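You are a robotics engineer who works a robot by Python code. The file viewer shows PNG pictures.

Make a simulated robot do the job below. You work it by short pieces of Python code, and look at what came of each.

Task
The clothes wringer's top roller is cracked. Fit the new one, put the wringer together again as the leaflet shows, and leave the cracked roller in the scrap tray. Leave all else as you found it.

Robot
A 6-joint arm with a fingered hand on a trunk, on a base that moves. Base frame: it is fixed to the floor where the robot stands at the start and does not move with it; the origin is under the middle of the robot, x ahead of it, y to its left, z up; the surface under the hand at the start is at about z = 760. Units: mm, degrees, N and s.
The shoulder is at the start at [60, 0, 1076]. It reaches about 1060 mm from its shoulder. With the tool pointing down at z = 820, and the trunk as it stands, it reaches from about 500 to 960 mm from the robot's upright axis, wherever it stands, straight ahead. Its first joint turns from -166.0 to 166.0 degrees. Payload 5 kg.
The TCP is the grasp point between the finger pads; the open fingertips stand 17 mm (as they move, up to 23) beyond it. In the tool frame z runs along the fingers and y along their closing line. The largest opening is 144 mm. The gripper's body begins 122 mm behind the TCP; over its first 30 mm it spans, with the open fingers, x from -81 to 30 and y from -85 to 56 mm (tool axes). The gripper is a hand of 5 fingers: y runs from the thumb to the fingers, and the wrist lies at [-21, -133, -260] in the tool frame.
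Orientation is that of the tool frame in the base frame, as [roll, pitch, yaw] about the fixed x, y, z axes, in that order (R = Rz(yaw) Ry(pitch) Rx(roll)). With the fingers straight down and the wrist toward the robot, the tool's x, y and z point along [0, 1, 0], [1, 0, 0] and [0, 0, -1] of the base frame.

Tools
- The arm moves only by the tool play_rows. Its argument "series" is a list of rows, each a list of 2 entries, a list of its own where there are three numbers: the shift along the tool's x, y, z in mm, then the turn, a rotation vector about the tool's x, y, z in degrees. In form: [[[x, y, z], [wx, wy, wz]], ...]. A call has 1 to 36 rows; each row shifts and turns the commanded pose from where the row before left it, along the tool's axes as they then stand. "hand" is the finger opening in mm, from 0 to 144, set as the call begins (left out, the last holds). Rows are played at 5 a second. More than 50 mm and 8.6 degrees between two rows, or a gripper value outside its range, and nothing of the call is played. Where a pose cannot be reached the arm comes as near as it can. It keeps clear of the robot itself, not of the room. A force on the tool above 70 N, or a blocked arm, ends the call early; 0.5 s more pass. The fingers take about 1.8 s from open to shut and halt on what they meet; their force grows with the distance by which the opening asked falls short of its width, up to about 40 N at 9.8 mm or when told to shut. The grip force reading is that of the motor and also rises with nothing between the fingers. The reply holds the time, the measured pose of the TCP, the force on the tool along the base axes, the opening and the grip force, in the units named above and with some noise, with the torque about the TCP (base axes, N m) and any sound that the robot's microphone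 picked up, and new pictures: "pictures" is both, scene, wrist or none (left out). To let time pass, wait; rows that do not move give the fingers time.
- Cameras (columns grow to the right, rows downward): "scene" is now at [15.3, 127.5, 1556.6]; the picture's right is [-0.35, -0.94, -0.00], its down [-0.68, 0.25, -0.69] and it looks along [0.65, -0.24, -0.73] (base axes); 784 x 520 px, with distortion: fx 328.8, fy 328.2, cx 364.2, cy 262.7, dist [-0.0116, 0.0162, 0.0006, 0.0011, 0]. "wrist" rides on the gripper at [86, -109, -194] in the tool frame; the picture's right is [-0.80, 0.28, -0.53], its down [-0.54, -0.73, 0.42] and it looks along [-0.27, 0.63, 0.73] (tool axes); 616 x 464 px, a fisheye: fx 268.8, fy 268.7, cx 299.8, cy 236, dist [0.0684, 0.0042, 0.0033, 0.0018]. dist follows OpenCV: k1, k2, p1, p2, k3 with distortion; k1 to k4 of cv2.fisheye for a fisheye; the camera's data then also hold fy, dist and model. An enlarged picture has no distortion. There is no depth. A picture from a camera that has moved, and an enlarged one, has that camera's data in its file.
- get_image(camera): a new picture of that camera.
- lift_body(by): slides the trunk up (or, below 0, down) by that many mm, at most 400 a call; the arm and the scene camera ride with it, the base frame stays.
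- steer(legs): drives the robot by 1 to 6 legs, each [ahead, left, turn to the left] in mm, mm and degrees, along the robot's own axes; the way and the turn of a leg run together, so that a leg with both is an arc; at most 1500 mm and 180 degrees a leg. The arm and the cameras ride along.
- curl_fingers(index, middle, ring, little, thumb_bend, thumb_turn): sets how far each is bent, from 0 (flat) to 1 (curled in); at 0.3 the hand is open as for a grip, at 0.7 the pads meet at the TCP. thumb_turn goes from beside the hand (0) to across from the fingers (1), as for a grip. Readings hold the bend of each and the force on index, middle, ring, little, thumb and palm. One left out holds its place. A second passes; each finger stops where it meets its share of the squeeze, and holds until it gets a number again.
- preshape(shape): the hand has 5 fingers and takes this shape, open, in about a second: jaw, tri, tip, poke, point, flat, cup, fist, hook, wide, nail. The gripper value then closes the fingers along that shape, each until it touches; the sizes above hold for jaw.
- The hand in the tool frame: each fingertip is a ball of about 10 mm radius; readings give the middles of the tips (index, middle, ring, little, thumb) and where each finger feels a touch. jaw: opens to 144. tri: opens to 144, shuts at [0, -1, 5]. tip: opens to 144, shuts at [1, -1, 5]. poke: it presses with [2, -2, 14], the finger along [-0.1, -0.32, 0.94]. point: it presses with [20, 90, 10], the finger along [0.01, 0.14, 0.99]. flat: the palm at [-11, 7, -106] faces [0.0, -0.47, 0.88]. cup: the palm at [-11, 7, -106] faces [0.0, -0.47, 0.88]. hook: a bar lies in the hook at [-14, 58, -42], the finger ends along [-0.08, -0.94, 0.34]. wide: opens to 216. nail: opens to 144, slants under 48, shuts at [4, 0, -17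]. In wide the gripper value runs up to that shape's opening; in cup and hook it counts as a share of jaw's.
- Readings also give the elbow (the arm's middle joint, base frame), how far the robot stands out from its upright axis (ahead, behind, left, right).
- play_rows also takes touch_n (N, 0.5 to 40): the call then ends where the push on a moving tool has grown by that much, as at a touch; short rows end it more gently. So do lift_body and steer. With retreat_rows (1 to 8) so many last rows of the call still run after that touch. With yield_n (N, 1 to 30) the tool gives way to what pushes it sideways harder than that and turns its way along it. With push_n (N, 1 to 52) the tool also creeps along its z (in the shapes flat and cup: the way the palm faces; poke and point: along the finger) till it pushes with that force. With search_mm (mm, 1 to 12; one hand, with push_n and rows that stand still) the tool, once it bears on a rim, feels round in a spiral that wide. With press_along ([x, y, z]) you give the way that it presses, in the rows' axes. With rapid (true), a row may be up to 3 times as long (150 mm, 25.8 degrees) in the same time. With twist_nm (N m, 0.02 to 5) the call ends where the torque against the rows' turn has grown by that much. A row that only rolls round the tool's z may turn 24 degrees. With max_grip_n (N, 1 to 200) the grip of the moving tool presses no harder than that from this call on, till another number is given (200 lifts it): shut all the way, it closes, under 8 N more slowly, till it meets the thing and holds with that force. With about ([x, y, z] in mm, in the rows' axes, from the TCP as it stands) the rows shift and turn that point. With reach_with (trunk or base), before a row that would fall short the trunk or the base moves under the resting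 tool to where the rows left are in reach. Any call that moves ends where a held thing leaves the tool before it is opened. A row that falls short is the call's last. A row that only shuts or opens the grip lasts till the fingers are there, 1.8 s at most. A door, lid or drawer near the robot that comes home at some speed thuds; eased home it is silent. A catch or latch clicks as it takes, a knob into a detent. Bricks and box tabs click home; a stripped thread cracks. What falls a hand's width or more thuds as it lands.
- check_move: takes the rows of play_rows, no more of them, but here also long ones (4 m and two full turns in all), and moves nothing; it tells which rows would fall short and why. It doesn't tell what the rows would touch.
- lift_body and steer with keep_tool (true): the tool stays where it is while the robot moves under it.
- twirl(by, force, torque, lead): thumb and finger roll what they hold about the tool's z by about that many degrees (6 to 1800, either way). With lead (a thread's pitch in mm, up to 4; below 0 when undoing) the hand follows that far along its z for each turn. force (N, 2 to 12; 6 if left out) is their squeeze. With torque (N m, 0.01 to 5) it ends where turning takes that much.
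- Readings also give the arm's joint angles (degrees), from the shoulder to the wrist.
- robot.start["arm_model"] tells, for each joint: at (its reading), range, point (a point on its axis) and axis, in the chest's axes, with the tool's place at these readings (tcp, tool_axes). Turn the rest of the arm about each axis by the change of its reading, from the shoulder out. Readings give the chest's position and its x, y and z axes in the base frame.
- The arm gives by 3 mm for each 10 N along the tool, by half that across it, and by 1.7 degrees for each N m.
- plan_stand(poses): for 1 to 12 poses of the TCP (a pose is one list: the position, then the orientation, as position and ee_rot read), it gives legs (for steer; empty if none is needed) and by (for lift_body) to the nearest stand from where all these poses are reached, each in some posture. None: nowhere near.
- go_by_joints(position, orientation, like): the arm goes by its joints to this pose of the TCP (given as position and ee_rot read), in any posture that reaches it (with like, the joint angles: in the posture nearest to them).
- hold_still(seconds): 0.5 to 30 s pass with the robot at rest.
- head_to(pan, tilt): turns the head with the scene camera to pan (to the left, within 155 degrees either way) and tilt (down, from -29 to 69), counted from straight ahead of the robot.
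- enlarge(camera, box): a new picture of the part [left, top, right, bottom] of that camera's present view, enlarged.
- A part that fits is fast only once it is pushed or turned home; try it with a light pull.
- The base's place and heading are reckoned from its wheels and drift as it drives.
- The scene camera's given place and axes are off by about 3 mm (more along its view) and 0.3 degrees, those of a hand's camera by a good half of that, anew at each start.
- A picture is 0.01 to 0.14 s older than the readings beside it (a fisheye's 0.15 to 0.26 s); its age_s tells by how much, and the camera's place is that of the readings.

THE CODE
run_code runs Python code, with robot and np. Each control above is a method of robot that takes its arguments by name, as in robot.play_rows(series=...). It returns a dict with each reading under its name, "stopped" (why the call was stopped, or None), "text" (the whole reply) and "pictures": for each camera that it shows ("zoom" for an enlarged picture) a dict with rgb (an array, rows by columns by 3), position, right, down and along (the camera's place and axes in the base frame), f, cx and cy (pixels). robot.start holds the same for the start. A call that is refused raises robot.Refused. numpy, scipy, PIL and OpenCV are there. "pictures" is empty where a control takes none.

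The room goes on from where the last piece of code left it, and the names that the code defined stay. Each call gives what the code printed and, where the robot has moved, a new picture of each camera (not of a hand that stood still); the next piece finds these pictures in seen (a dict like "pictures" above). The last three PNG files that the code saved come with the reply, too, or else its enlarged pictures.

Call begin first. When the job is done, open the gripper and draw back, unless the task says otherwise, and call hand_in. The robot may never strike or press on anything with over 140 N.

Request:
begin()

```text
The code runs in /workdir/runs/start0.
time: 0.0
position: [379.3, -339.7, 1104.1]
ee_rot: [-179.9, 0.0, 90.1]
wrist_force: [-0.8, -0.5, -0.6]
wrist_torque: [0.04, -0.02, 0.03]
opening: 143.6
grip_force: 0.0
shape: jaw
bend: [0.3, 0.3, 0.3, 0.3, 0.3, 0.97]
finger forces: [0.1, 0.0, 0.0, 0.0, 0.0, 0.1]
fingertips: [[9.2, 80.0, 5.3], [-16.5, 81.9, 5.6], [-38.6, 83.2, 0.2], [-60.2, 80.2, -25.7], [-0.4, -83.1, 3.4]]
joint angles: [62.8, -6.5, 0.0, 111.2, 17.0, 73.0, -97.3]
elbow: [58.8, 0.8, 1430.5]
trunk travel left (down, up): [-485.0, 105.0]
robot x, y, heading: [-0.4, -1.6, 0.1]
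stands out: [487.0, 319.0, 319.0, 429.0]
chest position: [1.4, -0.4, 1076.5]
chest axes: [[1.0, 0.0, -0.0002], [0.0, 1.0, 0.0004], [0.0002, -0.0004, 1.0]]
head pan, tilt: [-20.2, 46.5]
at 0 s; pictures: scene, wrist
```

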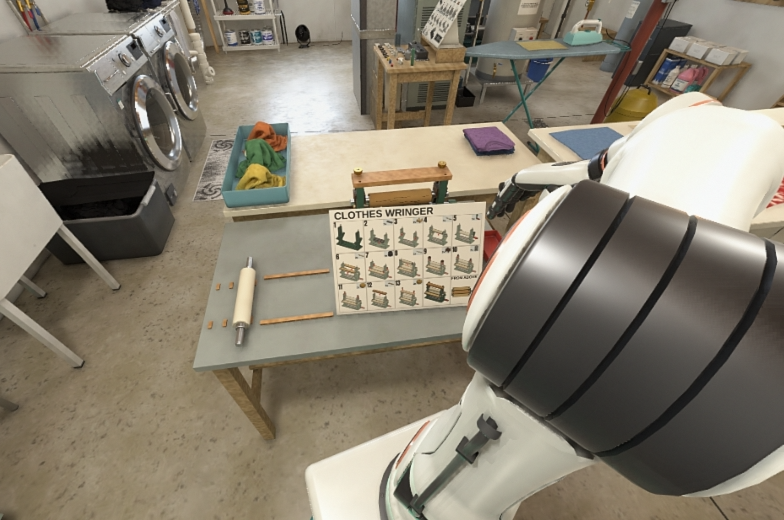

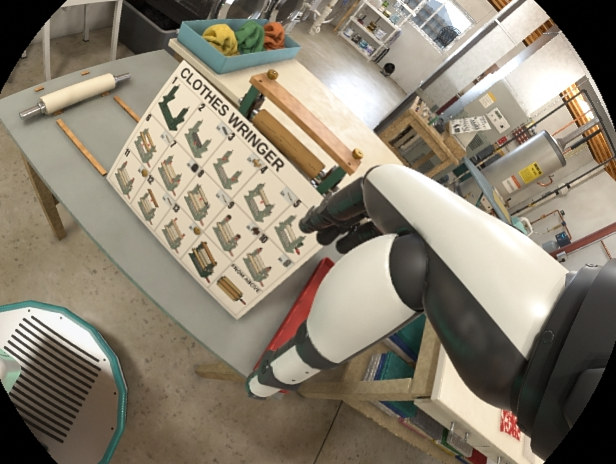

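```python
print(robot.start.keys())
print(robot.start['arm_model'])
r=robot.enlarge(camera='scene', box=[325,195,495,320])
print(r['text'])
r=robot.enlarge(camera='wrist', box=[100,50,340,325])
r=robot.enlarge(camera='scene', box=[330,150,490,230])
```

```text
dict_keys(['stopped', 'text', 'time', 'position', 'ee_rot', 'wrist_force', 'wrist_torque', 'opening', 'grip_force', 'shape', 'bend', 'finger forces', 'fingertips', 'joint angles', 'elbow', 'trunk travel left (down, up)', 'robot x, y, heading', 'stands out', 'chest position', 'chest axes', 'head pan, tilt', 'pictures', 'arm_model'])
{'at': [62.82, -6.47, 0.0, 111.23, 17.01, 73.01, -97.26], 'range': [[-164.0, 164.0], [-84.0, 118.0], [0.0, 0.0], [2.0, 147.0], [-164.0, 164.0], [-164.0, 164.0], [-172.0, 172.0]], 'point': [[59.9, 0.4, -171.4], [59.8, 0.4, 0.3], [54.3, 11.1, 105.7], [59.3, 1.4, 356.1], [121.9, -120.4, 360.6], [245.1, -360.4, 289.6], [287.2, -360.4, 233.7]], 'axis': [[0.0002, -0.0004, -1.0], [0.8896, 0.4568, 0.0], [0.0, 0.0, 0.0], [0.8896, 0.4568, 0.0], [0.4417, -0.8603, -0.2544], [0.987, -0.1094, 0.1177], [0.602, -0.0003, -0.7985]], 'slides': [False, False, False, False, False, False, False], 'tcp': [378.5, -339.2, 29.5], 'tool_axes': [[0.0001, 1.0, -0.0004], [1.0, -0.0001, 0.0002], [0.0002, -0.0004, -1.0]]}
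4.15 times; it has an f, cx and cy of its own
at 0 s; pictures: 002_zoom.png, 003_zoom.png, 004_zoom.png
```

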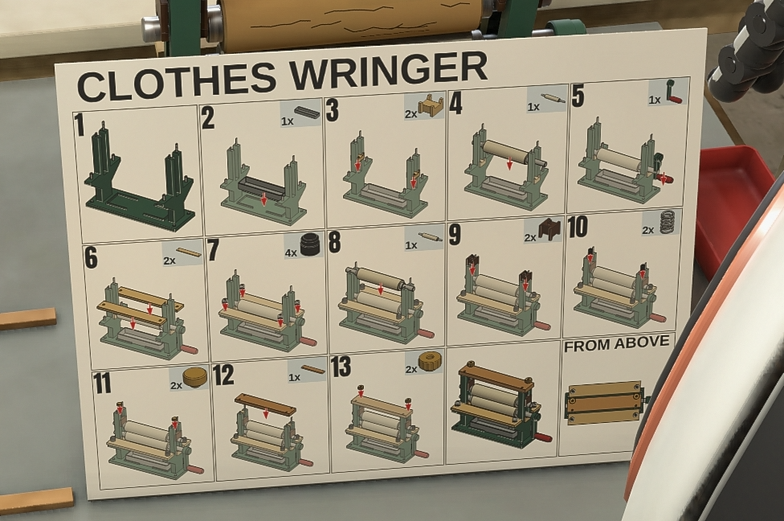

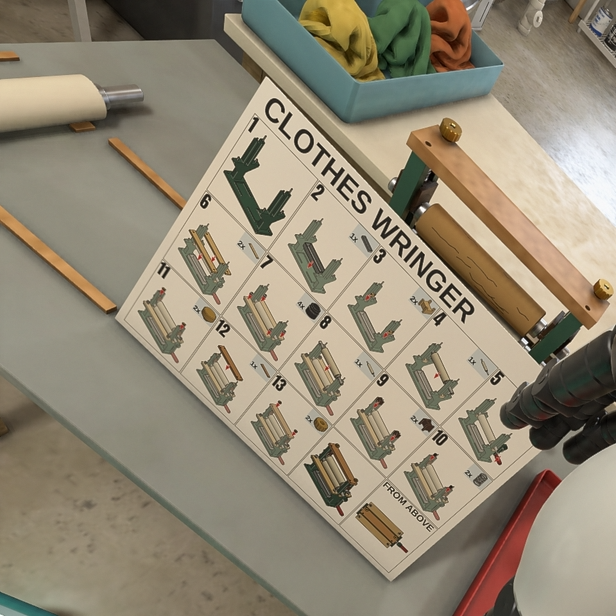

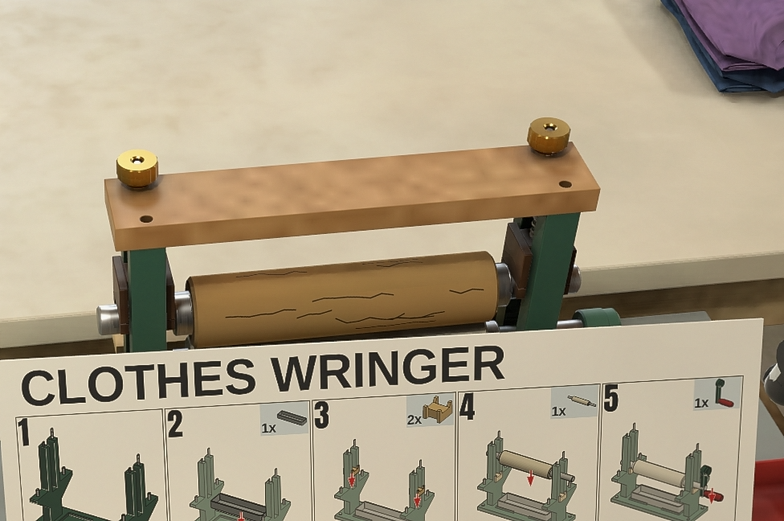

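```python
r=robot.enlarge(camera='scene', box=[385,240,485,305])
r=robot.enlarge(camera='scene', box=[332,255,432,320])
r=robot.enlarge(camera='scene', box=[190,235,350,365])
```

```text
at 0 s; pictures: 005_zoom.png, 006_zoom.png, 007_zoom.png
```

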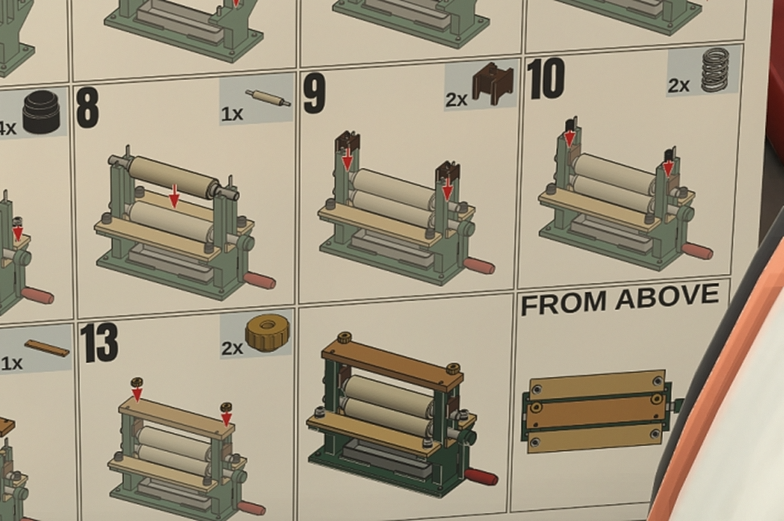

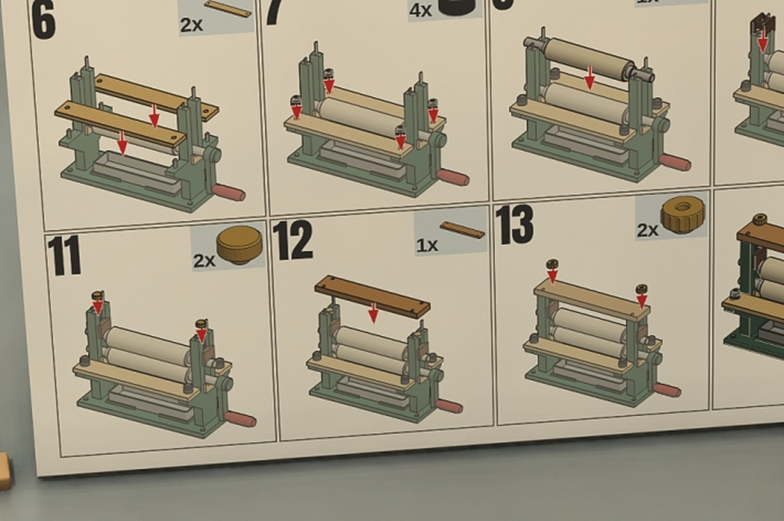

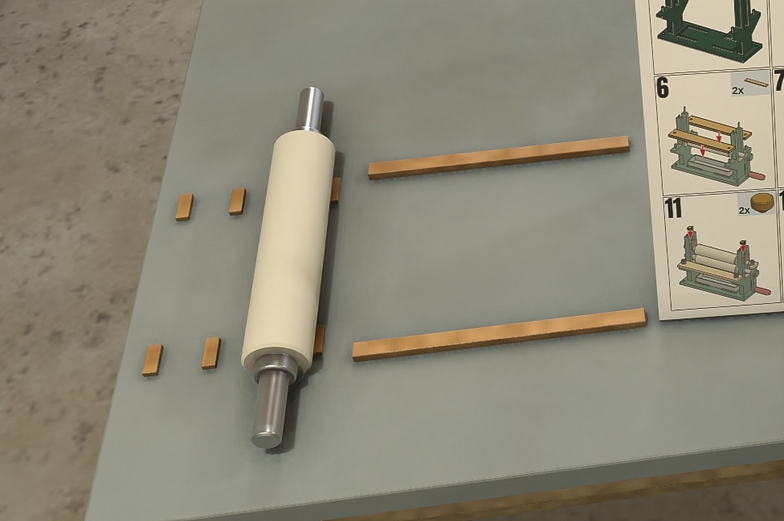

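```python
import cv2, json, time
from scipy.spatial.transform import Rotation as Rot
from PIL import Image
np.set_printoptions(precision=1, suppress=True, linewidth=160)
for k,p in robot.start['pictures'].items():
    print(k,{a:(b if a!='rgb' else b.shape) for a,b in p.items()})
print({a:(b if a!='rgb' else b.shape) for a,b in r['pictures']['zoom'].items()})
import os
print(os.listdir('.'))
print([m for m in dir(robot) if not m.startswith('_')])
```

```text
scene {'position': array([  15.3,  127.5, 1556.6]), 'right': array([-0.3, -0.9, -0. ]), 'down': array([-0.7,  0.3, -0.7]), 'along': array([ 0.6, -0.2, -0.7]), 'f': 328.8, 'cx': 364.2, 'cy': 262.7, 'fy': 328.2, 'dist': array([-0.,  0.,  0.,  0.,  0.]), 'model': 'radial', 'age_s': 0.034, 'rgb': (520, 784, 3)}
wrist {'position': array([ 269. , -253.4, 1299.2]), 'right': array([ 0.3, -0.8,  0.5]), 'down': array([-0.7, -0.5, -0.4]), 'along': array([ 0.6, -0.3, -0.7]), 'f': 268.8, 'cx': 299.8, 'cy': 236.0, 'fy': 268.7, 'dist': array([0.1, 0. , 0. , 0. ]), 'model': 'fisheye', 'age_s': 0.182, 'rgb': (464, 616, 3)}
{'position': array([  15.3,  127.5, 1556.6]), 'right': array([-0.3, -0.9, -0. ]), 'down': array([-0.7,  0.3, -0.7]), 'along': array([ 0.6, -0.2, -0.7]), 'f': 1310.9, 'cx': 768.8, 'cy': 111.2, 'age_s': 0.034, 'rgb': (521, 784, 3)}
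['now.json', '.link', '.new', '.mark', '.shown', 'printed.txt', 'pics']
['Refused', 'start']
at 0 s; pictures: none, as the robot has not moved
```

```python
def ray(p,u,v):
    m=p.get('model')
    K=np.array([[p['f'],0,p['cx']],[0,p.get('fy',p['f']),p['cy']],[0,0,1.]])
    pt=np.array([[[u,v]]],float)
    if m=='fisheye':
        x,y=cv2.fisheye.undistortPoints(pt,K,np.array(p['dist'],float)[:4].reshape(4,1))[0,0]
    elif m is not None and 'dist' in p:
        x,y=cv2.undistortPoints(pt,K,np.array(p['dist'],float))[0,0]
    else:
        x,y=(u-p['cx'])/p['f'],(v-p['cy'])/p['f']
    d=x*np.array(p['right'])+y*np.array(p['down'])+np.array(p['along'])
    return np.array(p['position'],float), d/np.linalg.norm(d)
def proj(p,X):
    X=np.atleast_2d(np.array(X,float))-np.array(p['position'])
    C=np.stack([X@np.array(p['right']),X@np.array(p['down']),X@np.array(p['along'])],1)
    K=np.array([[p['f'],0,p['cx']],[0,p.get('fy',p['f']),p['cy']],[0,0,1.]])
    m=p.get('model')
    if m=='fisheye':
        o=cv2.fisheye.projectPoints(C.reshape(-1,1,3),np.zeros(3),np.zeros(3),K,np.array(p['dist'],float)[:4].reshape(4,1))[0].reshape(-1,2)
    elif m is not None and 'dist' in p:
        o=cv2.projectPoints(C.reshape(-1,1,3),np.zeros(3),np.zeros(3),K,np.array(p['dist'],float))[0].reshape(-1,2)
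    else:
        o=np.stack([C[:,0]/C[:,2]*p['f']+p['cx'],C[:,1]/C[:,2]*p['f']+p['cy']],1)
    return o if len(o)>1 else o[0]
def onz(p,u,v,z):
    o,d=ray(p,u,v); return o+d*(z-o[2])/d[2]
def tri(*obs):
    A=np.zeros((3,3));b=np.zeros(3);L=[]
    for p,u,v in obs:
        o,d=ray(p,u,v);M=np.eye(3)-np.outer(d,d);A+=M;b+=M@o;L.append((o,M))
    X=np.linalg.solve(A,b)
    return X,np.array([np.linalg.norm(M@(X-o)) for o,M in L])
S0=robot.start['pictures']['scene'];W0=robot.start['pictures']['wrist']
print('nutL',tri((S0,358,167),(W0,272,74)))
print('nutR',tri((S0,442,164),(W0,357,154)))
print('leaf TL',tri((S0,329,209),(W0,182,62)))
print('leaf BL',tri((S0,336,316),(W0,106,175)))
print('leaf BR',onz(W0,236,319,760))
print('leaf TR',tri((S0,486,202),(W0,338,214)))
print('roller near',tri((S0,239,344),(W0,22,114)))
print('roller far',tri((S0,251,258),(W0,129,76)))
for n,(u,v) in dict(tblNL=(194,368),tblFL=(224,222),b1a=(264,277),b1b=(329,271),b2a=(260,322),b2b=(333,314),tray=(492,232)).items(): print(n,onz(S0,u,v,760))
```

```text
nutL (array([ 842.1, -156.7, 1037.4]), array([7.7, 7.7]))
nutR (array([ 780.7, -405.4, 1036. ]), array([3.4, 3.4]))
leaf TL (array([ 691.9,  -24.4, 1027.5]), array([5.1, 5.1]))
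leaf BL (array([550.6,  18.8, 769.9]), array([4.5, 4.5]))
leaf BR [ 443.4 -385.3  760. ]
leaf TR (array([ 521.9, -370.4, 1084.3]), array([0.6, 0.6]))
roller near (array([540.2, 285.2, 787.8]), array([2.7, 2.7]))
roller far (array([843.9, 216. , 788.7]), array([1.3, 1.3]))
tblNL [525.  405.7 760. ]
tblFL [1107.7  292.4  760. ]
b1a [775.4 190.6 760. ]
b1b [728.  -12.6 760. ]
b2a [607.3 226.7 760. ]
b2b [561.6  23.1 760. ]
tray [ 707.2 -626.1  760. ]
at 0 s; pictures: none, as the robot has not moved
```

```python
ST={'r':robot.start}
def upd(r):
    if 'position' in r: ST['r']=r
    return r
def Rm(e): return Rot.from_euler('xyz',e,degrees=True).as_matrix()
def eul(R): return Rot.from_matrix(R).as_euler('xyz',degrees=True)
def pose():
    r=ST['r']; return np.array(r['position'],float),Rm(r['ee_rot'])
def Rdown(yaw=0.):
    # yaw: heading of tool y in base
    return Rot.from_euler('z',yaw,degrees=True).as_matrix()@np.array([[0,1,0],[1,0,0],[0,0,-1.]])
def brief(r,extra=()):
    s='t=%.0f pos=%s rot=%s F=%s T=%s open=%s grip=%s ff=%s'%(r['time'],r['position'],r['ee_rot'],r['wrist_force'],r['wrist_torque'],r['opening'],r['grip_force'],r['finger forces'])
    s=s.replace('\n',' ')
    if r.get('stopped'): s+=' STOP:'+str(r['stopped'])
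    for k in r:
        if k not in robot.start and k!='pictures': s+=' | %s: %s'%(k,r[k])
    for k in extra: s+=' | %s: %s'%(k,r.get(k))
    print(s)
def mkrows(p0,R0,p1,R1,step=40.,astep=7.):
    rv=Rot.from_matrix(R0.T@R1).as_rotvec(degrees=True)
    n=int(max(1,np.ceil(np.linalg.norm(p1-p0)/step),np.ceil(np.linalg.norm(rv)/astep)))
    rows=[];R=R0.copy();dR=Rot.from_rotvec(rv/n,degrees=True).as_matrix()
    for i in range(n):
        rows.append([list(map(float,R.T@(p1-p0)/n)),list(map(float,rv/n))]);R=R@dR
    return rows
def chk(p1,R1,p0=None,R0=None):
    if p0 is None: p0,R0=pose()
    rows=mkrows(p0,R0,np.array(p1,float),R1,step=100,astep=15)
    return robot.check_move(series=rows)
r=upd(robot.lift_body(by=100)); print(r['text'])
print(chk([700,-300,1250],Rdown(-13))['text'])
print(robot.plan_stand(poses=[[842,-157,1035,180,0,77],[780,-405,1035,180,0,77],[690,250,790,180,0,167],[690,250,790,180,0,-13],[600,-600,800,180,0,-13],[810,-280,950,180,0,77]])['text'])
```

```text
time: 1.8
position: [379.3, -341.1, 1204.4]
ee_rot: [-179.9, -0.1, 90.1]
wrist_force: [-0.4, 0.0, 0.6]
wrist_torque: [0.03, 0.04, -0.01]
opening: 143.6
grip_force: 0.1
shape: jaw
bend: [0.3, 0.3, 0.3, 0.3, 0.3, 0.97]
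finger forces: [0.0, 0.0, 0.0, 0.1, 0.1, 0.0]
fingertips: [[9.2, 80.0, 5.3], [-16.5, 81.9, 5.6], [-38.6, 83.2, 0.2], [-60.2, 80.2, -25.7], [-0.4, -83.1, 3.4]]
joint angles: [62.9, -6.5, 0.0, 111.0, 16.9, 73.3, -97.2]
elbow: [58.9, 1.3, 1527.3]
trunk travel left (down, up): [-585.0, 5.0]
robot x, y, heading: [-0.4, -1.6, 0.1]
stands out: [486.0, 319.0, 319.0, 429.0]
chest position: [0.5, -0.4, 1173.5]
chest axes: [[1.0, 0.0, -0.0002], [0.0, 1.0, 0.0004], [0.0002, -0.0004, 1.0]]
head pan, tilt: [-20.2, 46.5]
every row is in reach
fingertips at the last pose, as now bent (base frame): [[780.0, -309.0, 1246.0], [776.0, -333.0, 1245.0], [771.0, -356.0, 1251.0], [763.0, -377.0, 1277.0], [619.0, -280.0, 1248.0]]
legs: [[225.0, 0.0, 0.0]]
by: 0.0
at 2 s; pictures: scene, wrist
```

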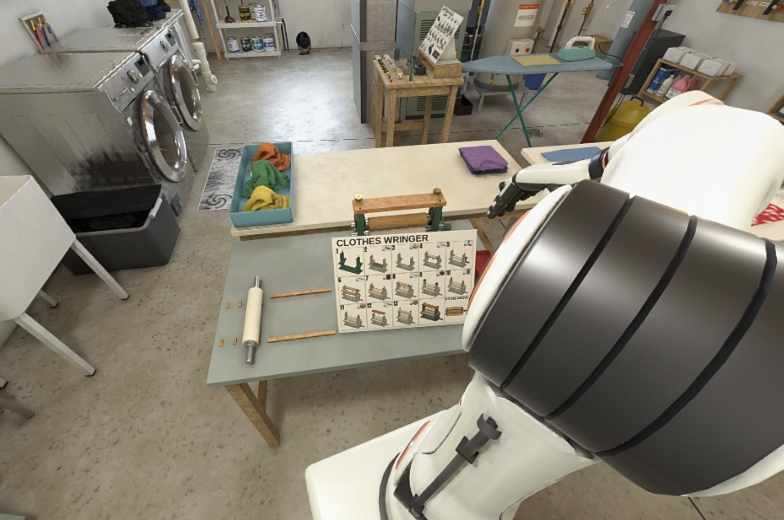

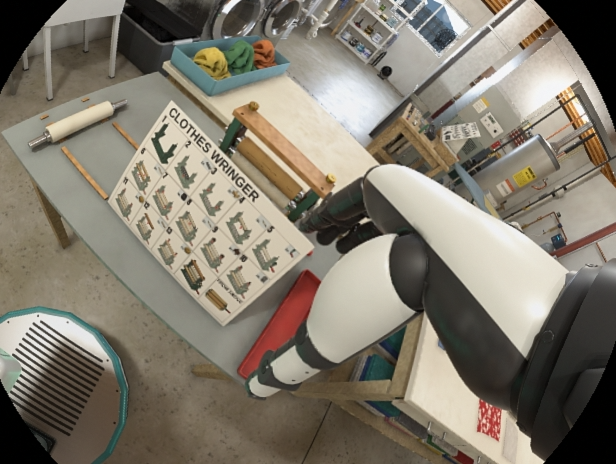

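```python
def play(rows,**kw):
    r=None
    for i in range(0,len(rows),36):
        r=upd(robot.play_rows(series=rows[i:i+36],**kw))
        if r.get('stopped'): break
    return r
def go(p1,R1=None,step=40.,astep=7.,quiet=False,**kw):
    p0,R0=pose()
    if R1 is None: R1=R0
    r=play(mkrows(p0,R0,np.array(p1,float),R1,step,astep),**kw)
    if not quiet: brief(r)
    return r
r=go([740,-300,1230],Rdown(-13))
print(r['text'])
```

```text
t=5 pos=[740.0, -300.6, 1231.0] rot=[179.9, 0.1, 76.8] F=[-0.2, -0.2, 0.8] T=[-0.01, -0.03, 0.03] open=143.9 grip=0.2 ff=[0.0, 0.0, 0.0, 0.1, 0.0, 0.1] | joints allow a turn about the tool's z of: [80.0, -40.0]
time: 4.8
position: [740.0, -300.6, 1231.0]
ee_rot: [179.9, 0.1, 76.8]
wrist_force: [-0.2, -0.2, 0.8]
wrist_torque: [-0.01, -0.03, 0.03]
opening: 143.9
grip_force: 0.2
shape: jaw
bend: [0.3, 0.3, 0.3, 0.3, 0.3, 0.97]
finger forces: [0.0, 0.0, 0.0, 0.1, 0.0, 0.1]
fingertips: [[9.2, 80.0, 5.3], [-16.5, 81.9, 5.6], [-38.6, 83.2, 0.2], [-61.2, 80.0, -27.2], [-0.4, -83.1, 3.4]]
joint angles: [28.1, 28.5, 0.0, 63.4, -5.3, 61.2, -35.4]
elbow: [237.5, -96.4, 1465.4]
joints allow a turn about the tool's z of: [80.0, -40.0]
trunk travel left (down, up): [-585.0, 5.0]
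robot x, y, heading: [-0.4, -1.6, 0.1]
stands out: [843.0, 319.0, 319.0, 394.0]
chest position: [0.8, 0.0, 1173.9]
chest axes: [[1.0, 0.0001, -0.0013], [-0.0001, 1.0, 0.0005], [0.0013, -0.0005, 1.0]]
head pan, tilt: [-20.2, 46.5]
at 5 s; pictures: scene, wrist
```

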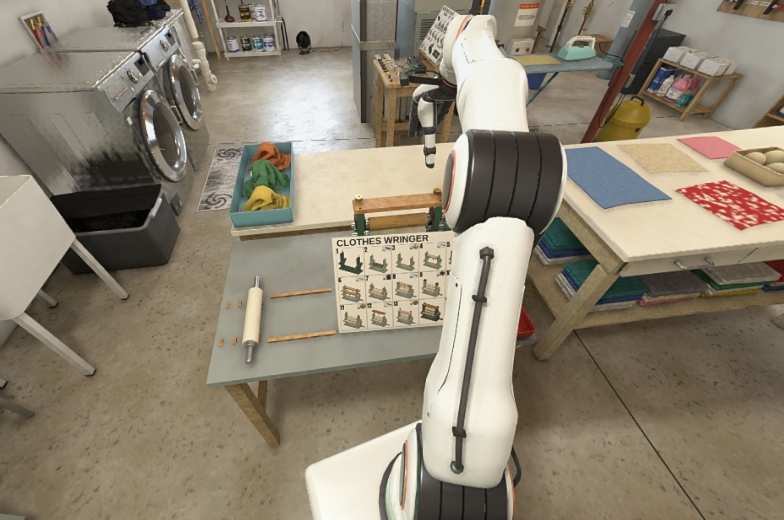

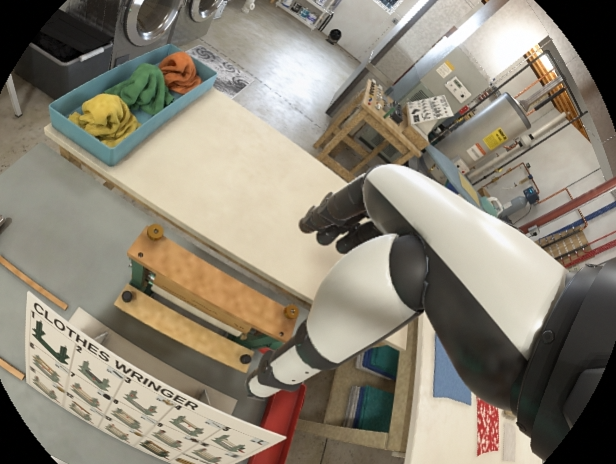

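```python
W1=seen['wrist'];S1=seen['scene']
Z1=robot.enlarge(camera='wrist', box=[100,205,320,385])['pictures']['zoom']
Z2=robot.enlarge(camera='scene', box=[340,180,460,250])['pictures']['zoom']
```

```text
at 5 s; pictures: 014_zoom.png, 015_zoom.png
```

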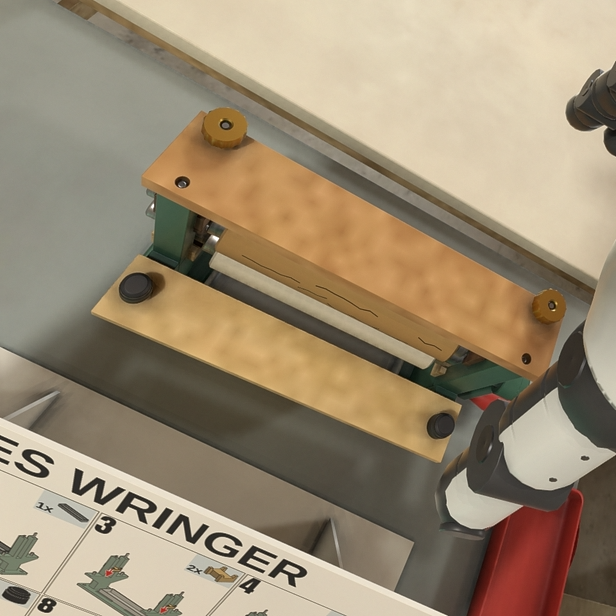

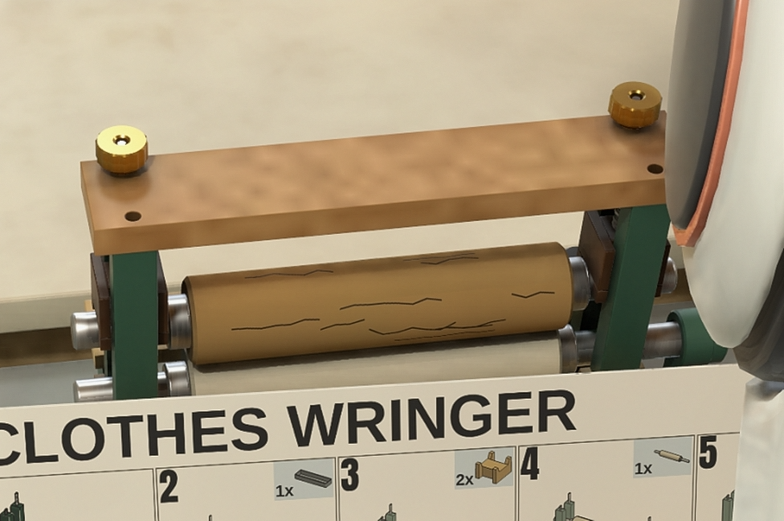

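```python
from scipy.optimize import least_squares
AM=robot.start['arm_model']
JI=[0,1,3,4,5,6]
AT=np.array(AM['at'])[JI];PT=np.array(AM['point'])[JI];AX=np.array(AM['axis'])[JI];AX=AX/np.linalg.norm(AX,axis=1)[:,None]
RG=np.array(AM['range'])[JI]
def fk(q,links=False):
    R=np.eye(3);t=np.zeros(3);L=[]
    for i in range(6):
        L.append(R@PT[i]+t)
        Ri=Rot.from_rotvec(AX[i]*np.radians(q[i]-AT[i])).as_matrix()
        t=t+R@(PT[i]-Ri@PT[i]);R=R@Ri
    p=R@np.array(AM['tcp'])+t;Rt=R@np.array(AM['tool_axes']).T
    return (p,Rt,np.array(L)) if links else (p,Rt)
def curq(): return np.array(ST['r']['joint angles'])[JI]
def ik(p,R,q0,chest=None,head=0.):
    if chest is None: chest=np.array(ST['r']['chest position'])
    Rc=Rot.from_euler('z',head,degrees=True).as_matrix()
    pc=Rc.T@(np.array(p)-chest);Rr=Rc.T@R
    def f(q):
        a,b=fk(q);return np.r_[a-pc,Rot.from_matrix(b.T@Rr).as_rotvec()*300]
    s=least_squares(f,np.clip(q0,RG[:,0]+.01,RG[:,1]-.01),bounds=(RG[:,0],RG[:,1]),max_nfev=60)
    return s.x,np.linalg.norm(s.fun)
print(fk(curq())[0]+ST['r']['chest position'],ST['r']['position'])
def track(p,R,q,p0,R0,chest,head=0.,n=8):
    rv=Rot.from_matrix(R0.T@R).as_rotvec();em=0
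    for i in range(1,n+1):
        q,e=ik(p0+(np.array(p)-p0)*i/n,R0@Rot.from_rotvec(rv*i/n).as_matrix(),q,chest,head);em=max(e,em)
    return q,e,em
print(tri((S1,358.5,197.5),(W1,155,231)))
nl=tri((Z2,121,138),(Z1,224,124));nr=tri((Z2,635,93),(Z1,548,305));print(nl,nr)
print(tri((Z2,132,216),(Z1,182,182)),tri((Z2,655,168),(Z1,526,358)))
p0,R0=pose()
for chest in ([0,0,1174.],[100,-25,1174.],[100,-25,1076.]):
  print(chest)
  for nm,p,y in [('nutL',[842,-157,1035],-13),('nutR',[780,-405,1035],-13),('nutL90',[842,-157,1000],77),('nutR90',[780,-405,1000],77),('nutL-90',[842,-157,1000],-103),('nutR-90',[780,-405,1000],-103),('roll',[690,250,790],77),('roll',[690,250,790],-103),('tray',[600,-560,800],77),('tray',[600,-560,800],-103),('park',[880,80,770],-13),('park',[660,100,770],-13)]:
    print(nm,y,*track(p,Rdown(y),curq(),p0,R0,np.array(chest)))
```

```text
[ 738.2 -299.7 1232.5] [740.0, -300.6, 1231.0]
(array([ 846.4, -157.5, 1032.6]), array([1.1, 1.1]))
(array([ 844.4, -157.6, 1038. ]), array([0.4, 0.4])) (array([ 789.1, -407.6, 1039.3]), array([2.8, 2.8]))
(array([ 807.1, -149.7, 1019.4]), array([0.4, 0.4])) (array([ 753.1, -403.7, 1019.8]), array([1.7, 1.7]))
[0, 0, 1174.0]
nutL -13 [12.9 42.5 68.9 -9.5 36.6 -9.2] 3.0701492679976617e-13 7.745232693428788e-12
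nutR -13 [ 34.1  51.4  53.8   6.6  48.1 -44.3] 4.97837761114719e-13 5.787465688933814e-13
nutL90 77 [  20.9   77.4   11.8    2.1  108.7 -131.8] 45.27752042595672 45.27752042595672
nutR90 77 [  37.6   77.3   11.8   -2.9  113.9 -149.4] 93.74221147441642 93.74221147441642
nutL-90 -103 [  1.6  77.4  11.8 -75.5 116.4  60.2] 20.374745917402215 20.374745917402215
nutR-90 -103 [ 20.4  77.4  11.8 -68.7 102.3  52. ] 10.590841098246814 10.590841098246814
roll 77 [ -10.5   58.9   78.1   43.6   48.5 -122.3] 2.64288200906906e-13 2.83067302383986e-12
roll -103 [-31.   82.4  31.8 -63.2 113.9 101.4] 4.872177996992285e-13 6.18613863934731e-12
tray 77 [  52.8   90.7   11.8   -7.7  111.  -167.9] 82.16627782131809 82.16627782131809
tray -103 [ 37.8  67.7  58.9 -62.7  55.2  82.3] 4.686850207560275e-13 1.2411926184697858e-11
park -13 [ -7.4  70.4  58.2 -43.5  23.2  46.7] 5.062639866562687e-13 1.4022382396709958e-12
park -13 [ -13.2   45.9  111.1 -130.4   21.8  142.3] 6.337205805034277e-13 5.427703265944639e-12
[100, -25, 1174.0]
nutL -13 [12.7 26.  95.3 -6.8 25.1 -5.6] 1.3642449008186914e-12 3.721498785465011e-12
nutR -13 [ 37.4  33.6  83.6  19.   36.6 -54. ] 1.0842687256420486e-11 1.0842687256420486e-11
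nutL90 77 [  21.7   57.2   48.5    6.4   99.4 -136.8] 4.3736040447632125e-13 7.22151937735085e-12
nutR90 77 [  40.3   77.2   11.8  -13.2  130.3 -159.6] 26.380721499601634 26.380721499601634
nutL-90 -103 [ -0.2  49.7  61.7 -65.7  96.6  83.9] 2.11395676070728e-13 5.013635078264819e-13
nutR-90 -103 [ 21.3  46.7  67.  -62.7  78.5  76.3] 2.11526466864395e-12 2.11526466864395e-12
roll 77 [ -15.    48.6   99.8   61.3   39.6 -134.5] 1.7432838831598758e-13 2.170890291132339e-12
roll -103 [-37.2  65.6  64.5 -52.3  96.8 120.9] 6.137881549889135e-13 3.2590171355627405e-12
tray 77 [  56.6   86.7   20.8  -12.8  115.3 -172. ] 33.29815956764797 33.29815956764797
tray -103 [ 41.7  54.1  86.1 -72.4  43.  100. ] 1.0338150323089017e-12 8.191999687565645e-12
park -13 [-11.   57.   86.  -84.4  16.6  95.4] 4.095055891725916e-12 6.6814126560049445e-12
park -13 [ -20.1   39.9  126.8 -141.    31.   156. ] 4.57623579892274e-13 4.341689310937335e-12
[100, -25, 1076.0]
nutL -13 [ 12.7  20.6  88.7 -10.4  39.1  -9.6] 2.692115506148609e-13 5.083368277889328e-13
nutR -13 [ 37.4  28.9  76.6   8.9  49.1 -49.3] 4.1501980152732255e-12 4.1501980152732255e-12
nutL90 77 [  21.7   55.    38.7   -0.4  112.7 -136.1] 2.816047734454951e-13 1.6882688748437337e-12
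nutR90 77 [  40.5   70.    11.8  -17.4  138.2 -161.2] 39.083151670859344 39.083151670859344
nutL-90 -103 [ -0.2  45.8  54.5 -70.8 108.9  71.7] 4.0028871529465244e-13 3.5062306121636796e-12
nutR-90 -103 [ 21.3  42.3  60.4 -64.3  89.2  64.9] 1.3221628188577804e-11 1.3221628188577804e-11
roll 77 [ -15.    36.7  102.7   48.8   43.9 -121.8] 2.4425612216380235e-13 5.279129550338981e-13
roll -103 [-37.2  55.5  68.1 -55.8 105.  114.6] 2.636357964921988e-13 2.3914833231489577e-12
tray 77 [  56.4   75.6   28.1  -15.   119.9 -172. ] 35.196414971175415 35.196414971175415
tray -103 [ 41.7  43.5  88.7 -65.6  48.2  87.8] 2.532401698841262e-13 9.818171814433209e-13
park -13 [-11.   45.8  89.7 -60.5  20.   68.8] 5.625085212435845e-13 7.905590470778463e-13
park -13 [ -20.1   23.8  130.9 -115.2   23.5  132. ] 2.445375731035537e-13 2.14565745915943e-11
at 5 s; pictures: none, as the robot has not moved
```

```python
for z in (800,850,900,950): print(z,onz(S1,307,466,z),onz(S1,420,421,z))
print('leafTL',tri((S1,331,238),(W1,27,292)))
print('table',onz(S1,207,383,760),onz(S1,436,353,760),onz(S1,233,240,760), 'leg foot',onz(S1,275,445,0))
r=upd(robot.head_to(pan=-10,tilt=69))
```

```text
800 [226.1 188.4 800. ] [224.4 -94.9 800. ]
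850 [213.9 184.8 850. ] [212.3 -81.9 850. ]
900 [201.7 181.3 900. ] [200.2 -68.9 900. ]
950 [189.5 177.7 950. ] [188.1 -55.9 950. ]
leafTL (array([ 696.8,  -23.2, 1026.3]), array([0.4, 0.4]))
table [528.6 406.  760. ] [ 389.6 -237.1  760. ] [1110.6  286.2  760. ] leg foot [553.1 362.8   0. ]
at 6 s; pictures: scene, wrist
```

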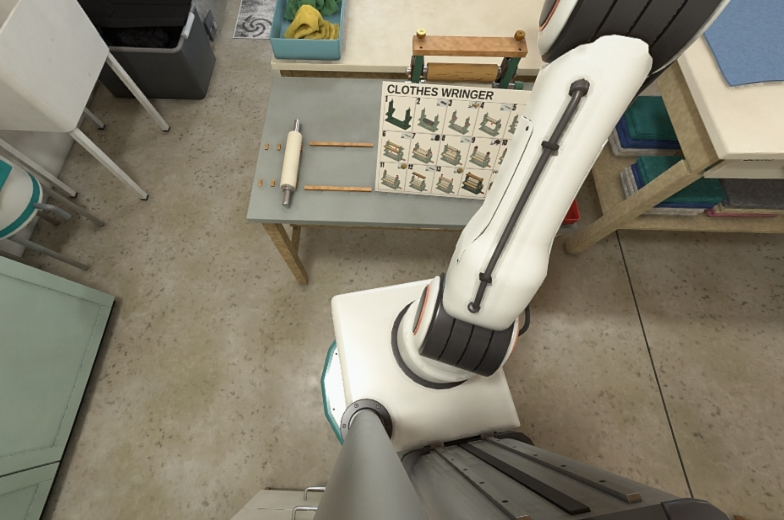

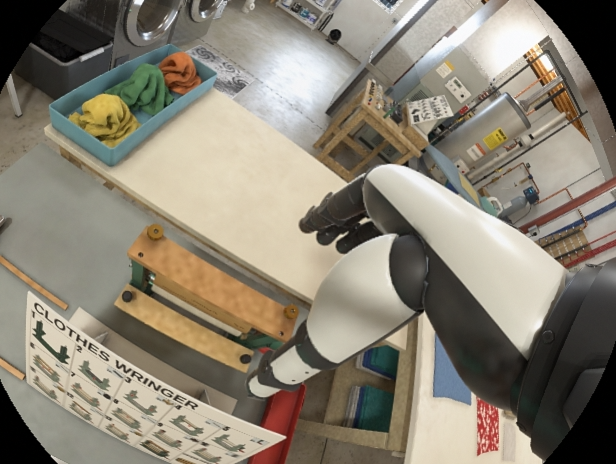

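```python
r=upd(robot.head_to(pan=-5,tilt=50))
r=upd(robot.steer(legs=[[0,0,-12.5],[150,0,0]]));print(r['text'])
```

```text
time: 9.8
position: [807.6, -483.3, 1228.2]
ee_rot: [179.9, 0.1, 64.7]
wrist_force: [-0.1, 0.6, -0.7]
wrist_torque: [0.03, 0.0, 0.0]
opening: 144.0
grip_force: 0.0
shape: jaw
bend: [0.3, 0.3, 0.3, 0.3, 0.3, 0.97]
finger forces: [0.1, 0.1, 0.0, 0.1, 0.0, 0.1]
fingertips: [[9.2, 80.0, 5.3], [-16.5, 81.9, 5.6], [-38.6, 83.2, 0.2], [-61.2, 80.0, -27.2], [-0.4, -83.1, 3.4]]
joint angles: [28.1, 28.6, 0.0, 63.3, -5.3, 61.3, -35.4]
elbow: [366.8, -174.6, 1462.9]
trunk travel left (down, up): [-582.0, 8.0]
robot x, y, heading: [147.2, -31.5, -12.1]
stands out: [844.0, 319.0, 319.0, 394.0]
chest position: [149.5, -33.8, 1174.1]
chest axes: [[0.9772, -0.2123, -0.0015], [0.2123, 0.9772, 0.0005], [0.0014, -0.0008, 1.0]]
head pan, tilt: [-5.1, 50.0]
at 10 s; pictures: scene, wrist
```

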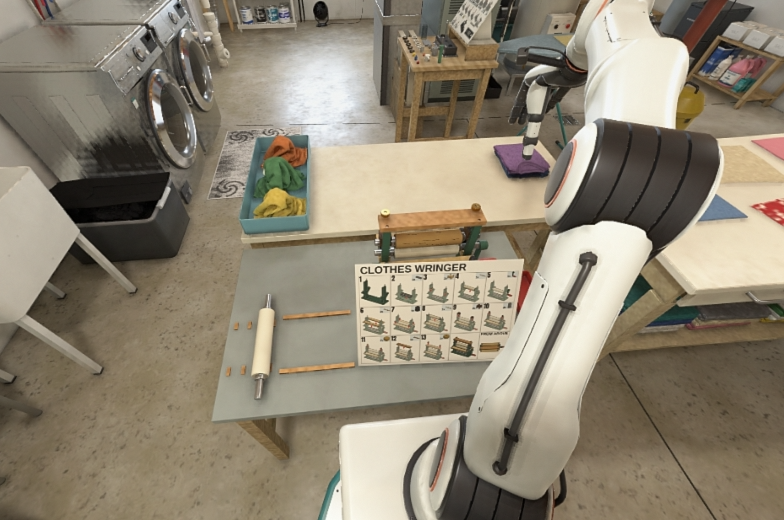

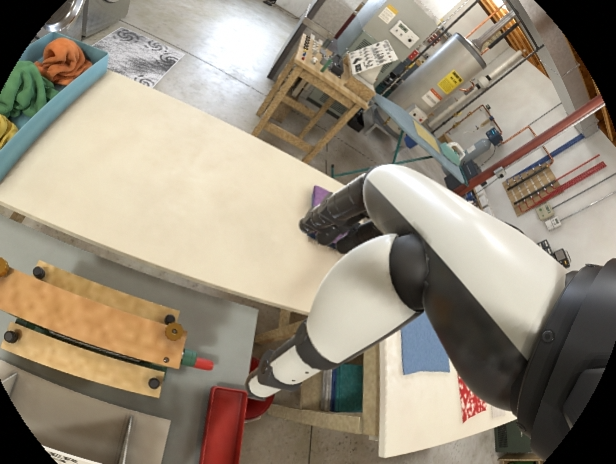

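```python
TH=-12.5;O=np.array([798.,-278.,0]);RW=Rot.from_euler('z',TH,degrees=True).as_matrix()
def toW(p): return RW.T@(np.array(p,float)-O)
def toB(p): return RW@np.array(p,float)+O
def picW(p):
    q=dict(p);q['position']=toW(p['position'])
    for k in('right','down','along'): q[k]=RW.T@np.array(p[k])
    return q
def poseW():
    p,R=pose();return toW(p),RW.T@R
def tiltstr(R):
    yaw=np.degrees(np.arctan2(R[1,1],R[0,1]))
    return 'yaw=%.1f z=(%.3f,%.3f)'%(yaw,R[0,2],R[1,2])
def brief(r,extra=()):
    p=toW(r['position']);R=RW.T@Rm(r['ee_rot'])
    s='t=%.0f W=%s %s F=%s T=%s open=%s grip=%s ff=%s'%(r['time'],p,tiltstr(R),RW.T@np.array(r['wrist_force']),[round(float(x),2) for x in RW.T@np.array(r['wrist_torque'])],r['opening'],r['grip_force'],r['finger forces'])
    if r.get('stopped'): s+=' STOP:'+str(r['stopped'])
    for k in r:
        if k not in robot.start and k!='pictures' and not k.startswith('joints allow'): s+=' | %s: %s'%(k,r[k])
    for k in extra: s+=' | %s: %s'%(k,r.get(k))
    print(s)
def goW(p,R=None,**kw):
    if R is not None and np.isscalar(R): R=Rdown(R)
    return go(toB(p),None if R is None else RW@R,**kw)
def chkW(p,R):
    if np.isscalar(R): R=Rdown(R)
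    return chk(toB(p),RW@R)['text']
P={}
def snap(name,cam='wrist'):
    P[name]=picW(robot.get_image(camera=cam)['pictures'][cam]);return P[name]
def zoom(name,box,cam='wrist'):
    P[name]=picW(robot.enlarge(camera=cam,box=[int(round(b)) for b in box])['pictures']['zoom']);return P[name]
def zoomat(name,X,half=45,cam='wrist'):
    p=snap('_'+cam,cam);u,v=proj(p,X);H,Wd=p['rgb'].shape[:2]
    hx=half*(1 if cam=='wrist' else 1.5)
    u=np.clip(u,hx,Wd-hx);v=np.clip(v,half,H-half)
    return zoom(name,[u-hx,v-half,u+hx,v+half],cam)
zoom('s0',[365,195,495,275],'scene')
r=upd(robot.preshape(shape='tip'));brief(r,['fingertips','bend'])
r=goW([10,-130,1110],0)
zoomat('a1',[0,-130,1010],55)
r=goW([10,130,1110],0)
zoomat('a2',[0,130,1010],55)
```

```text
t=11 W=[  53.4 -198.1 1230.4] yaw=-13.0 z=(0.003,-0.002) F=[0.4 0.5 0.4] T=[-0.01, -0.02, -0.01] open=135.8 grip=0.0 ff=[0.0, 0.0, 0.0, 0.0, 0.1, 0.1] | fingertips: [[-0.2, 80.7, 4.0], [-13.6, -4.6, -65.8], [-36.5, -10.6, -75.0], [-52.5, -12.6, -81.2], [-0.4, -83.1, 3.4]] | bend: [0.31, 0.92, 0.94, 0.93, 0.31, 0.97]
t=12 W=[   8.2 -125.4 1108.6] yaw=-0.0 z=(-0.007,-0.003) F=[-0.5  0.1  0.4] T=[-0.01, 0.04, -0.01] open=135.8 grip=0.0 ff=[0.0, 0.1, 0.0, 0.0, 0.0, 0.1]
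t=15 W=[  11.3  126.1 1115.2] yaw=-0.1 z=(-0.000,0.000) F=[-0.4  0.   0.3] T=[-0.02, -0.04, 0.0] open=135.8 grip=0.0 ff=[0.1, 0.1, 0.0, 0.0, 0.0, 0.1]
at 15 s; pictures: scene, wrist, 021_zoom.png, 025_zoom.png, 028_zoom.png
```

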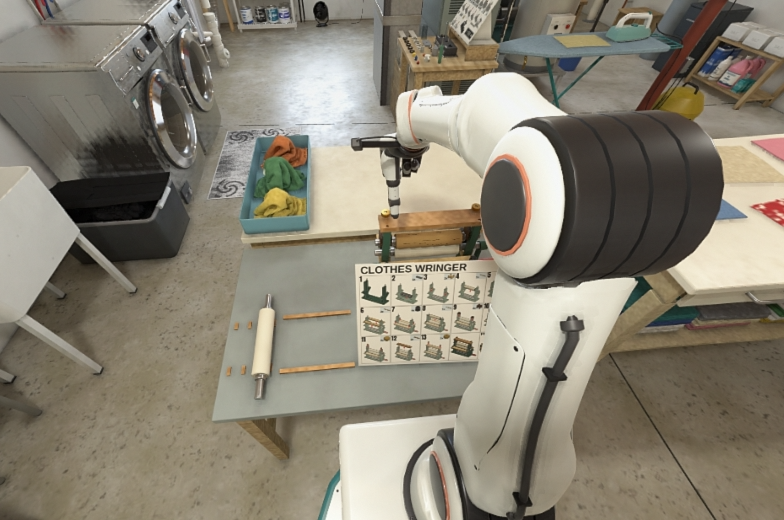

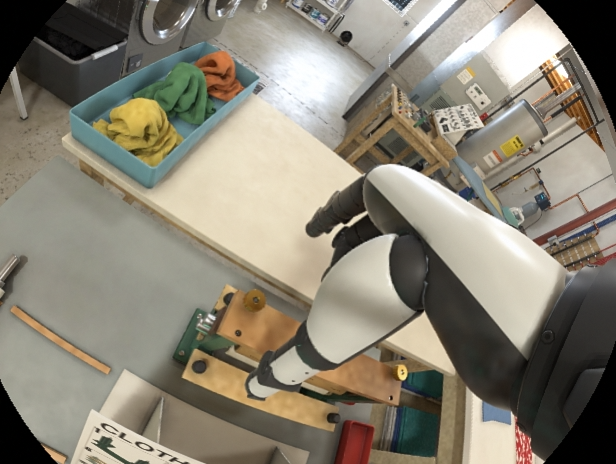

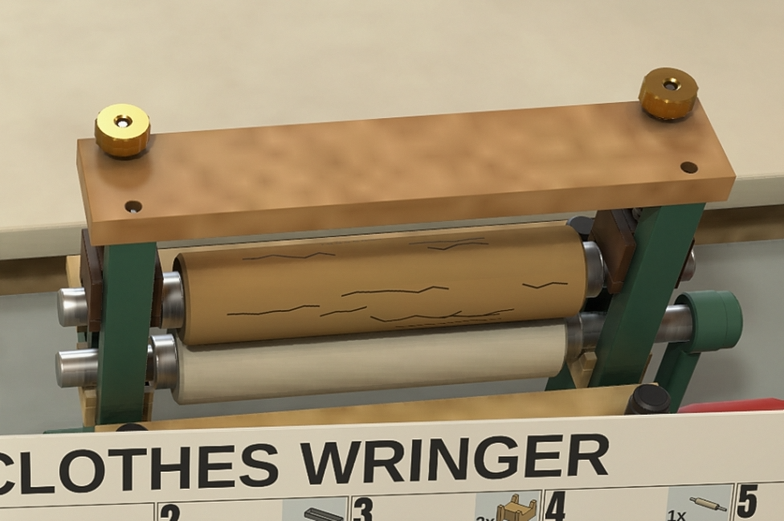

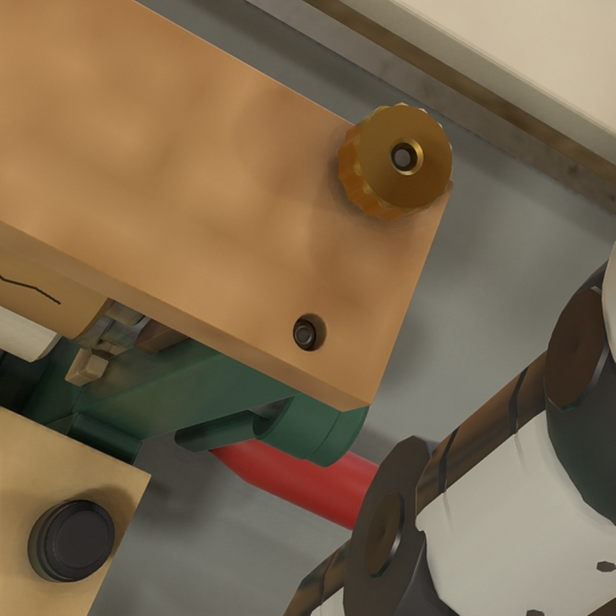

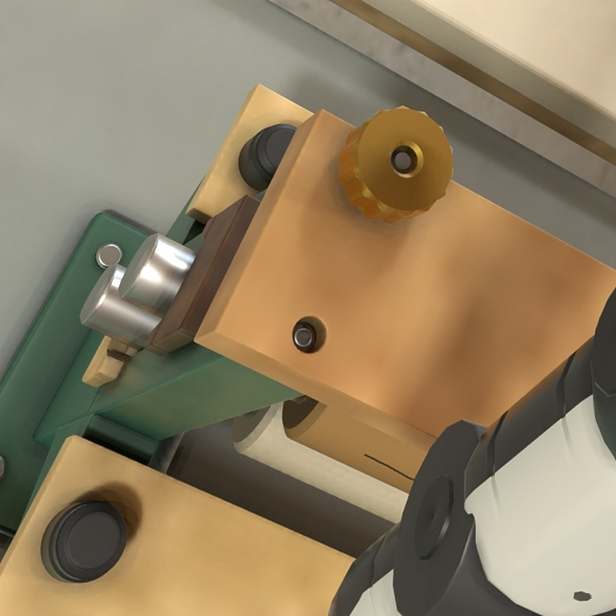

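```python
for i in range(4):
    r=upd(robot.hold_still(seconds=0.5));brief(r,['chest position'])
print(P['a1']['position'],P['a2']['position'],P['a1']['age_s'])
r=goW([10,130,1110],0)
for i in range(3):
    r=upd(robot.hold_still(seconds=0.5));brief(r,['chest position'])
print(r['text'])
```

```text
t=17 W=[  11.3  126.2 1115.2] yaw=-0.1 z=(-0.000,0.000) F=[-0.4 -1.2 -0.8] T=[-0.02, -0.0, -0.02] open=135.8 grip=0.0 ff=[0.0, 0.0, 0.0, 0.0, 0.0, 0.1] | mean force: [-0.17, 0.32, -0.15] | chest position: [150.8, -31.7, 1172.4]
t=18 W=[  11.3  126.2 1115.2] yaw=-0.1 z=(-0.000,0.000) F=[ 0.7 -1.1 -0.2] T=[0.0, 0.03, -0.01] open=135.8 grip=0.0 ff=[0.0, 0.0, 0.0, 0.0, 0.0, 0.1] | mean force: [-0.42, -0.07, 0.02] | chest position: [150.8, -31.7, 1172.4]
t=18 W=[  11.3  126.2 1115.2] yaw=-0.1 z=(-0.000,0.000) F=[-0.6 -0.2 -0.7] T=[-0.02, -0.0, 0.01] open=135.8 grip=0.1 ff=[0.0, 0.1, 0.0, 0.1, 0.0, 0.0] | mean force: [-0.29, 0.05, -0.24] | chest position: [150.8, -31.7, 1172.4]
t=19 W=[  11.3  126.2 1115.2] yaw=-0.1 z=(-0.000,0.000) F=[ 0.2  0.  -0.1] T=[-0.0, 0.02, -0.03] open=135.8 grip=0.0 ff=[0.0, 0.1, 0.0, 0.1, 0.0, 0.1] | mean force: [0.02, -0.29, 0.15] | chest position: [150.8, -31.7, 1172.4]
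[-100.   -38.7 1304. ] [ -96.9  212.8 1309.5] 0.173
t=19 W=[  10.   129.1 1107.4] yaw=-0.1 z=(-0.000,0.000) F=[ 0.6  0.6 -0.2] T=[0.0, 0.0, -0.02] open=135.8 grip=0.1 ff=[0.0, 0.0, 0.0, 0.0, 0.0, 0.0]
t=20 W=[   9.9  128.9 1107.5] yaw=-0.1 z=(-0.000,0.000) F=[-0.6  0.8  0.3] T=[-0.0, 0.01, 0.01] open=135.8 grip=0.1 ff=[0.0, 0.0, 0.0, 0.1, 0.0, 0.1] | mean force: [0.16, 0.14, 0.22] | chest position: [150.8, -31.7, 1172.4]
t=20 W=[   9.9  128.9 1107.5] yaw=-0.1 z=(-0.000,0.000) F=[0.3 0.2 0.1] T=[0.02, 0.0, 0.0] open=135.8 grip=0.0 ff=[0.0, 0.0, 0.0, 0.1, 0.0, 0.1] | mean force: [-0.16, 0.42, -0.01] | chest position: [150.8, -31.7, 1172.4]
t=21 W=[   9.9  128.9 1107.5] yaw=-0.1 z=(-0.000,0.000) F=[0.2 0.  0.2] T=[0.02, 0.03, 0.02] open=135.8 grip=0.2 ff=[0.1, 0.0, 0.0, 0.1, 0.0, 0.1] | mean force: [-0.07, 0.34, -0.36] | chest position: [150.8, -31.7, 1172.4]
time: 21.0
position: [835.6, -154.3, 1107.5]
ee_rot: [-180.0, 0.0, 77.4]
wrist_force: [0.2, 0.0, 0.2]
mean force: [-0.07, 0.34, -0.36]
wrist_torque: [0.03, 0.02, 0.02]
opening: 135.8
grip_force: 0.2
shape: tip
bend: [0.31, 0.93, 0.95, 0.96, 0.31, 0.97]
finger forces: [0.1, 0.0, 0.0, 0.1, 0.0, 0.1]
fingertips: [[-0.2, 80.7, 4.0], [-13.6, -4.6, -65.8], [-34.7, -9.8, -78.1], [-51.5, -12.6, -86.7], [-0.4, -83.1, 3.4]]
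joint angles: [-0.7, 12.5, 0.0, 103.1, -9.4, 31.7, -6.0]
elbow: [318.0, -68.9, 1510.5]
trunk travel left (down, up): [-582.0, 8.0]
robot x, y, heading: [147.2, -31.5, -12.1]
stands out: [790.0, 319.0, 319.0, 319.0]
chest position: [150.8, -31.7, 1172.4]
chest axes: [[0.9772, -0.2123, -0.0011], [0.2123, 0.9772, -0.0004], [0.0012, 0.0002, 1.0]]
head pan, tilt: [-5.1, 50.0]
at 21 s; pictures: scene, wrist
```

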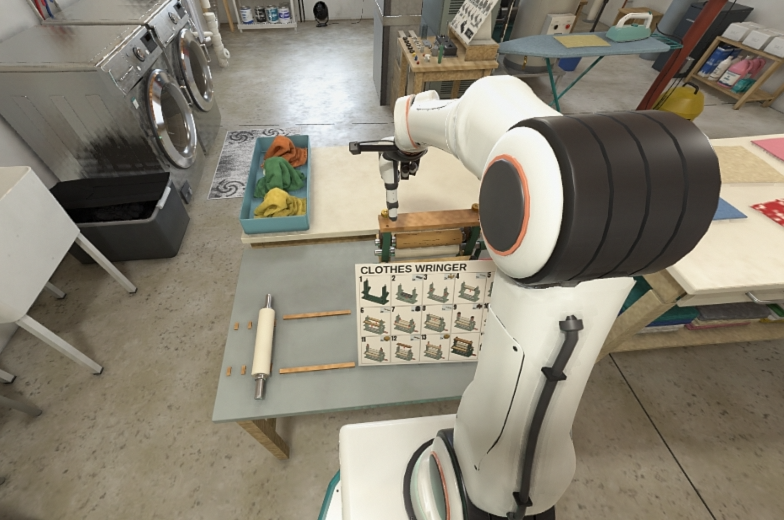

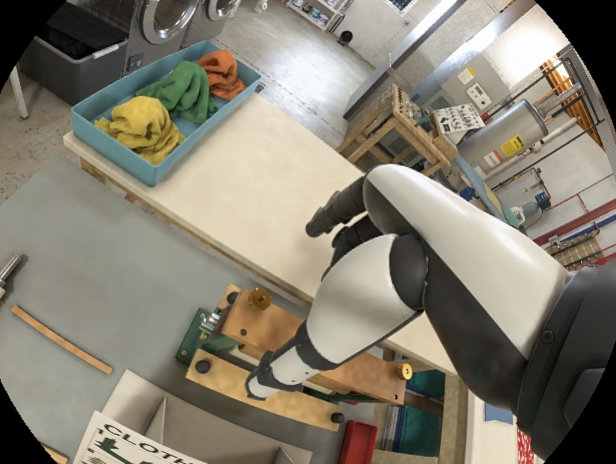

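```python
def fine(p,R=None,tol=0.5,n=4,quiet=False,**kw):
    if R is None: R=poseW()[1]
    if np.isscalar(R): R=Rdown(R)
    p=np.array(p,float);r=ST['r']
    for i in range(n):
        pc,Rc=poseW();e=np.linalg.norm(p-pc);ea=np.degrees(Rot.from_matrix(Rc.T@R).magnitude())
        if e<tol and ea<0.3: break
        r=goW(p,R,quiet=True,**kw)
        if r.get('stopped'): break
    if not quiet: brief(r)
    return r
zoomat('a3',[0,130,1010],55)
r=goW([-10,330,1110],-90)
print(r['joint angles'])
r=goW([-10,330,930],-90)
zoomat('a4',[0,130,970],45)
```

```text
t=26 W=[ -11.1  330.3 1109. ] yaw=-89.7 z=(0.005,0.000) F=[-1.2  0.4 -0.5] T=[0.02, 0.01, 0.0] open=135.8 grip=0.0 ff=[0.1, 0.0, 0.0, 0.0, 0.0, 0.0]
[-31.3, 45.8, 0.0, 52.6, -75.9, 125.6, 76.5]
t=28 W=[ -8.7 328.4 931. ] yaw=-90.0 z=(0.000,0.002) F=[ 0.1 -0.1  0.2] T=[0.03, -0.02, -0.02] open=135.8 grip=0.0 ff=[0.1, 0.0, 0.0, 0.0, 0.0, 0.1]
at 28 s; pictures: scene, wrist, 040_zoom.png, 044_zoom.png
```

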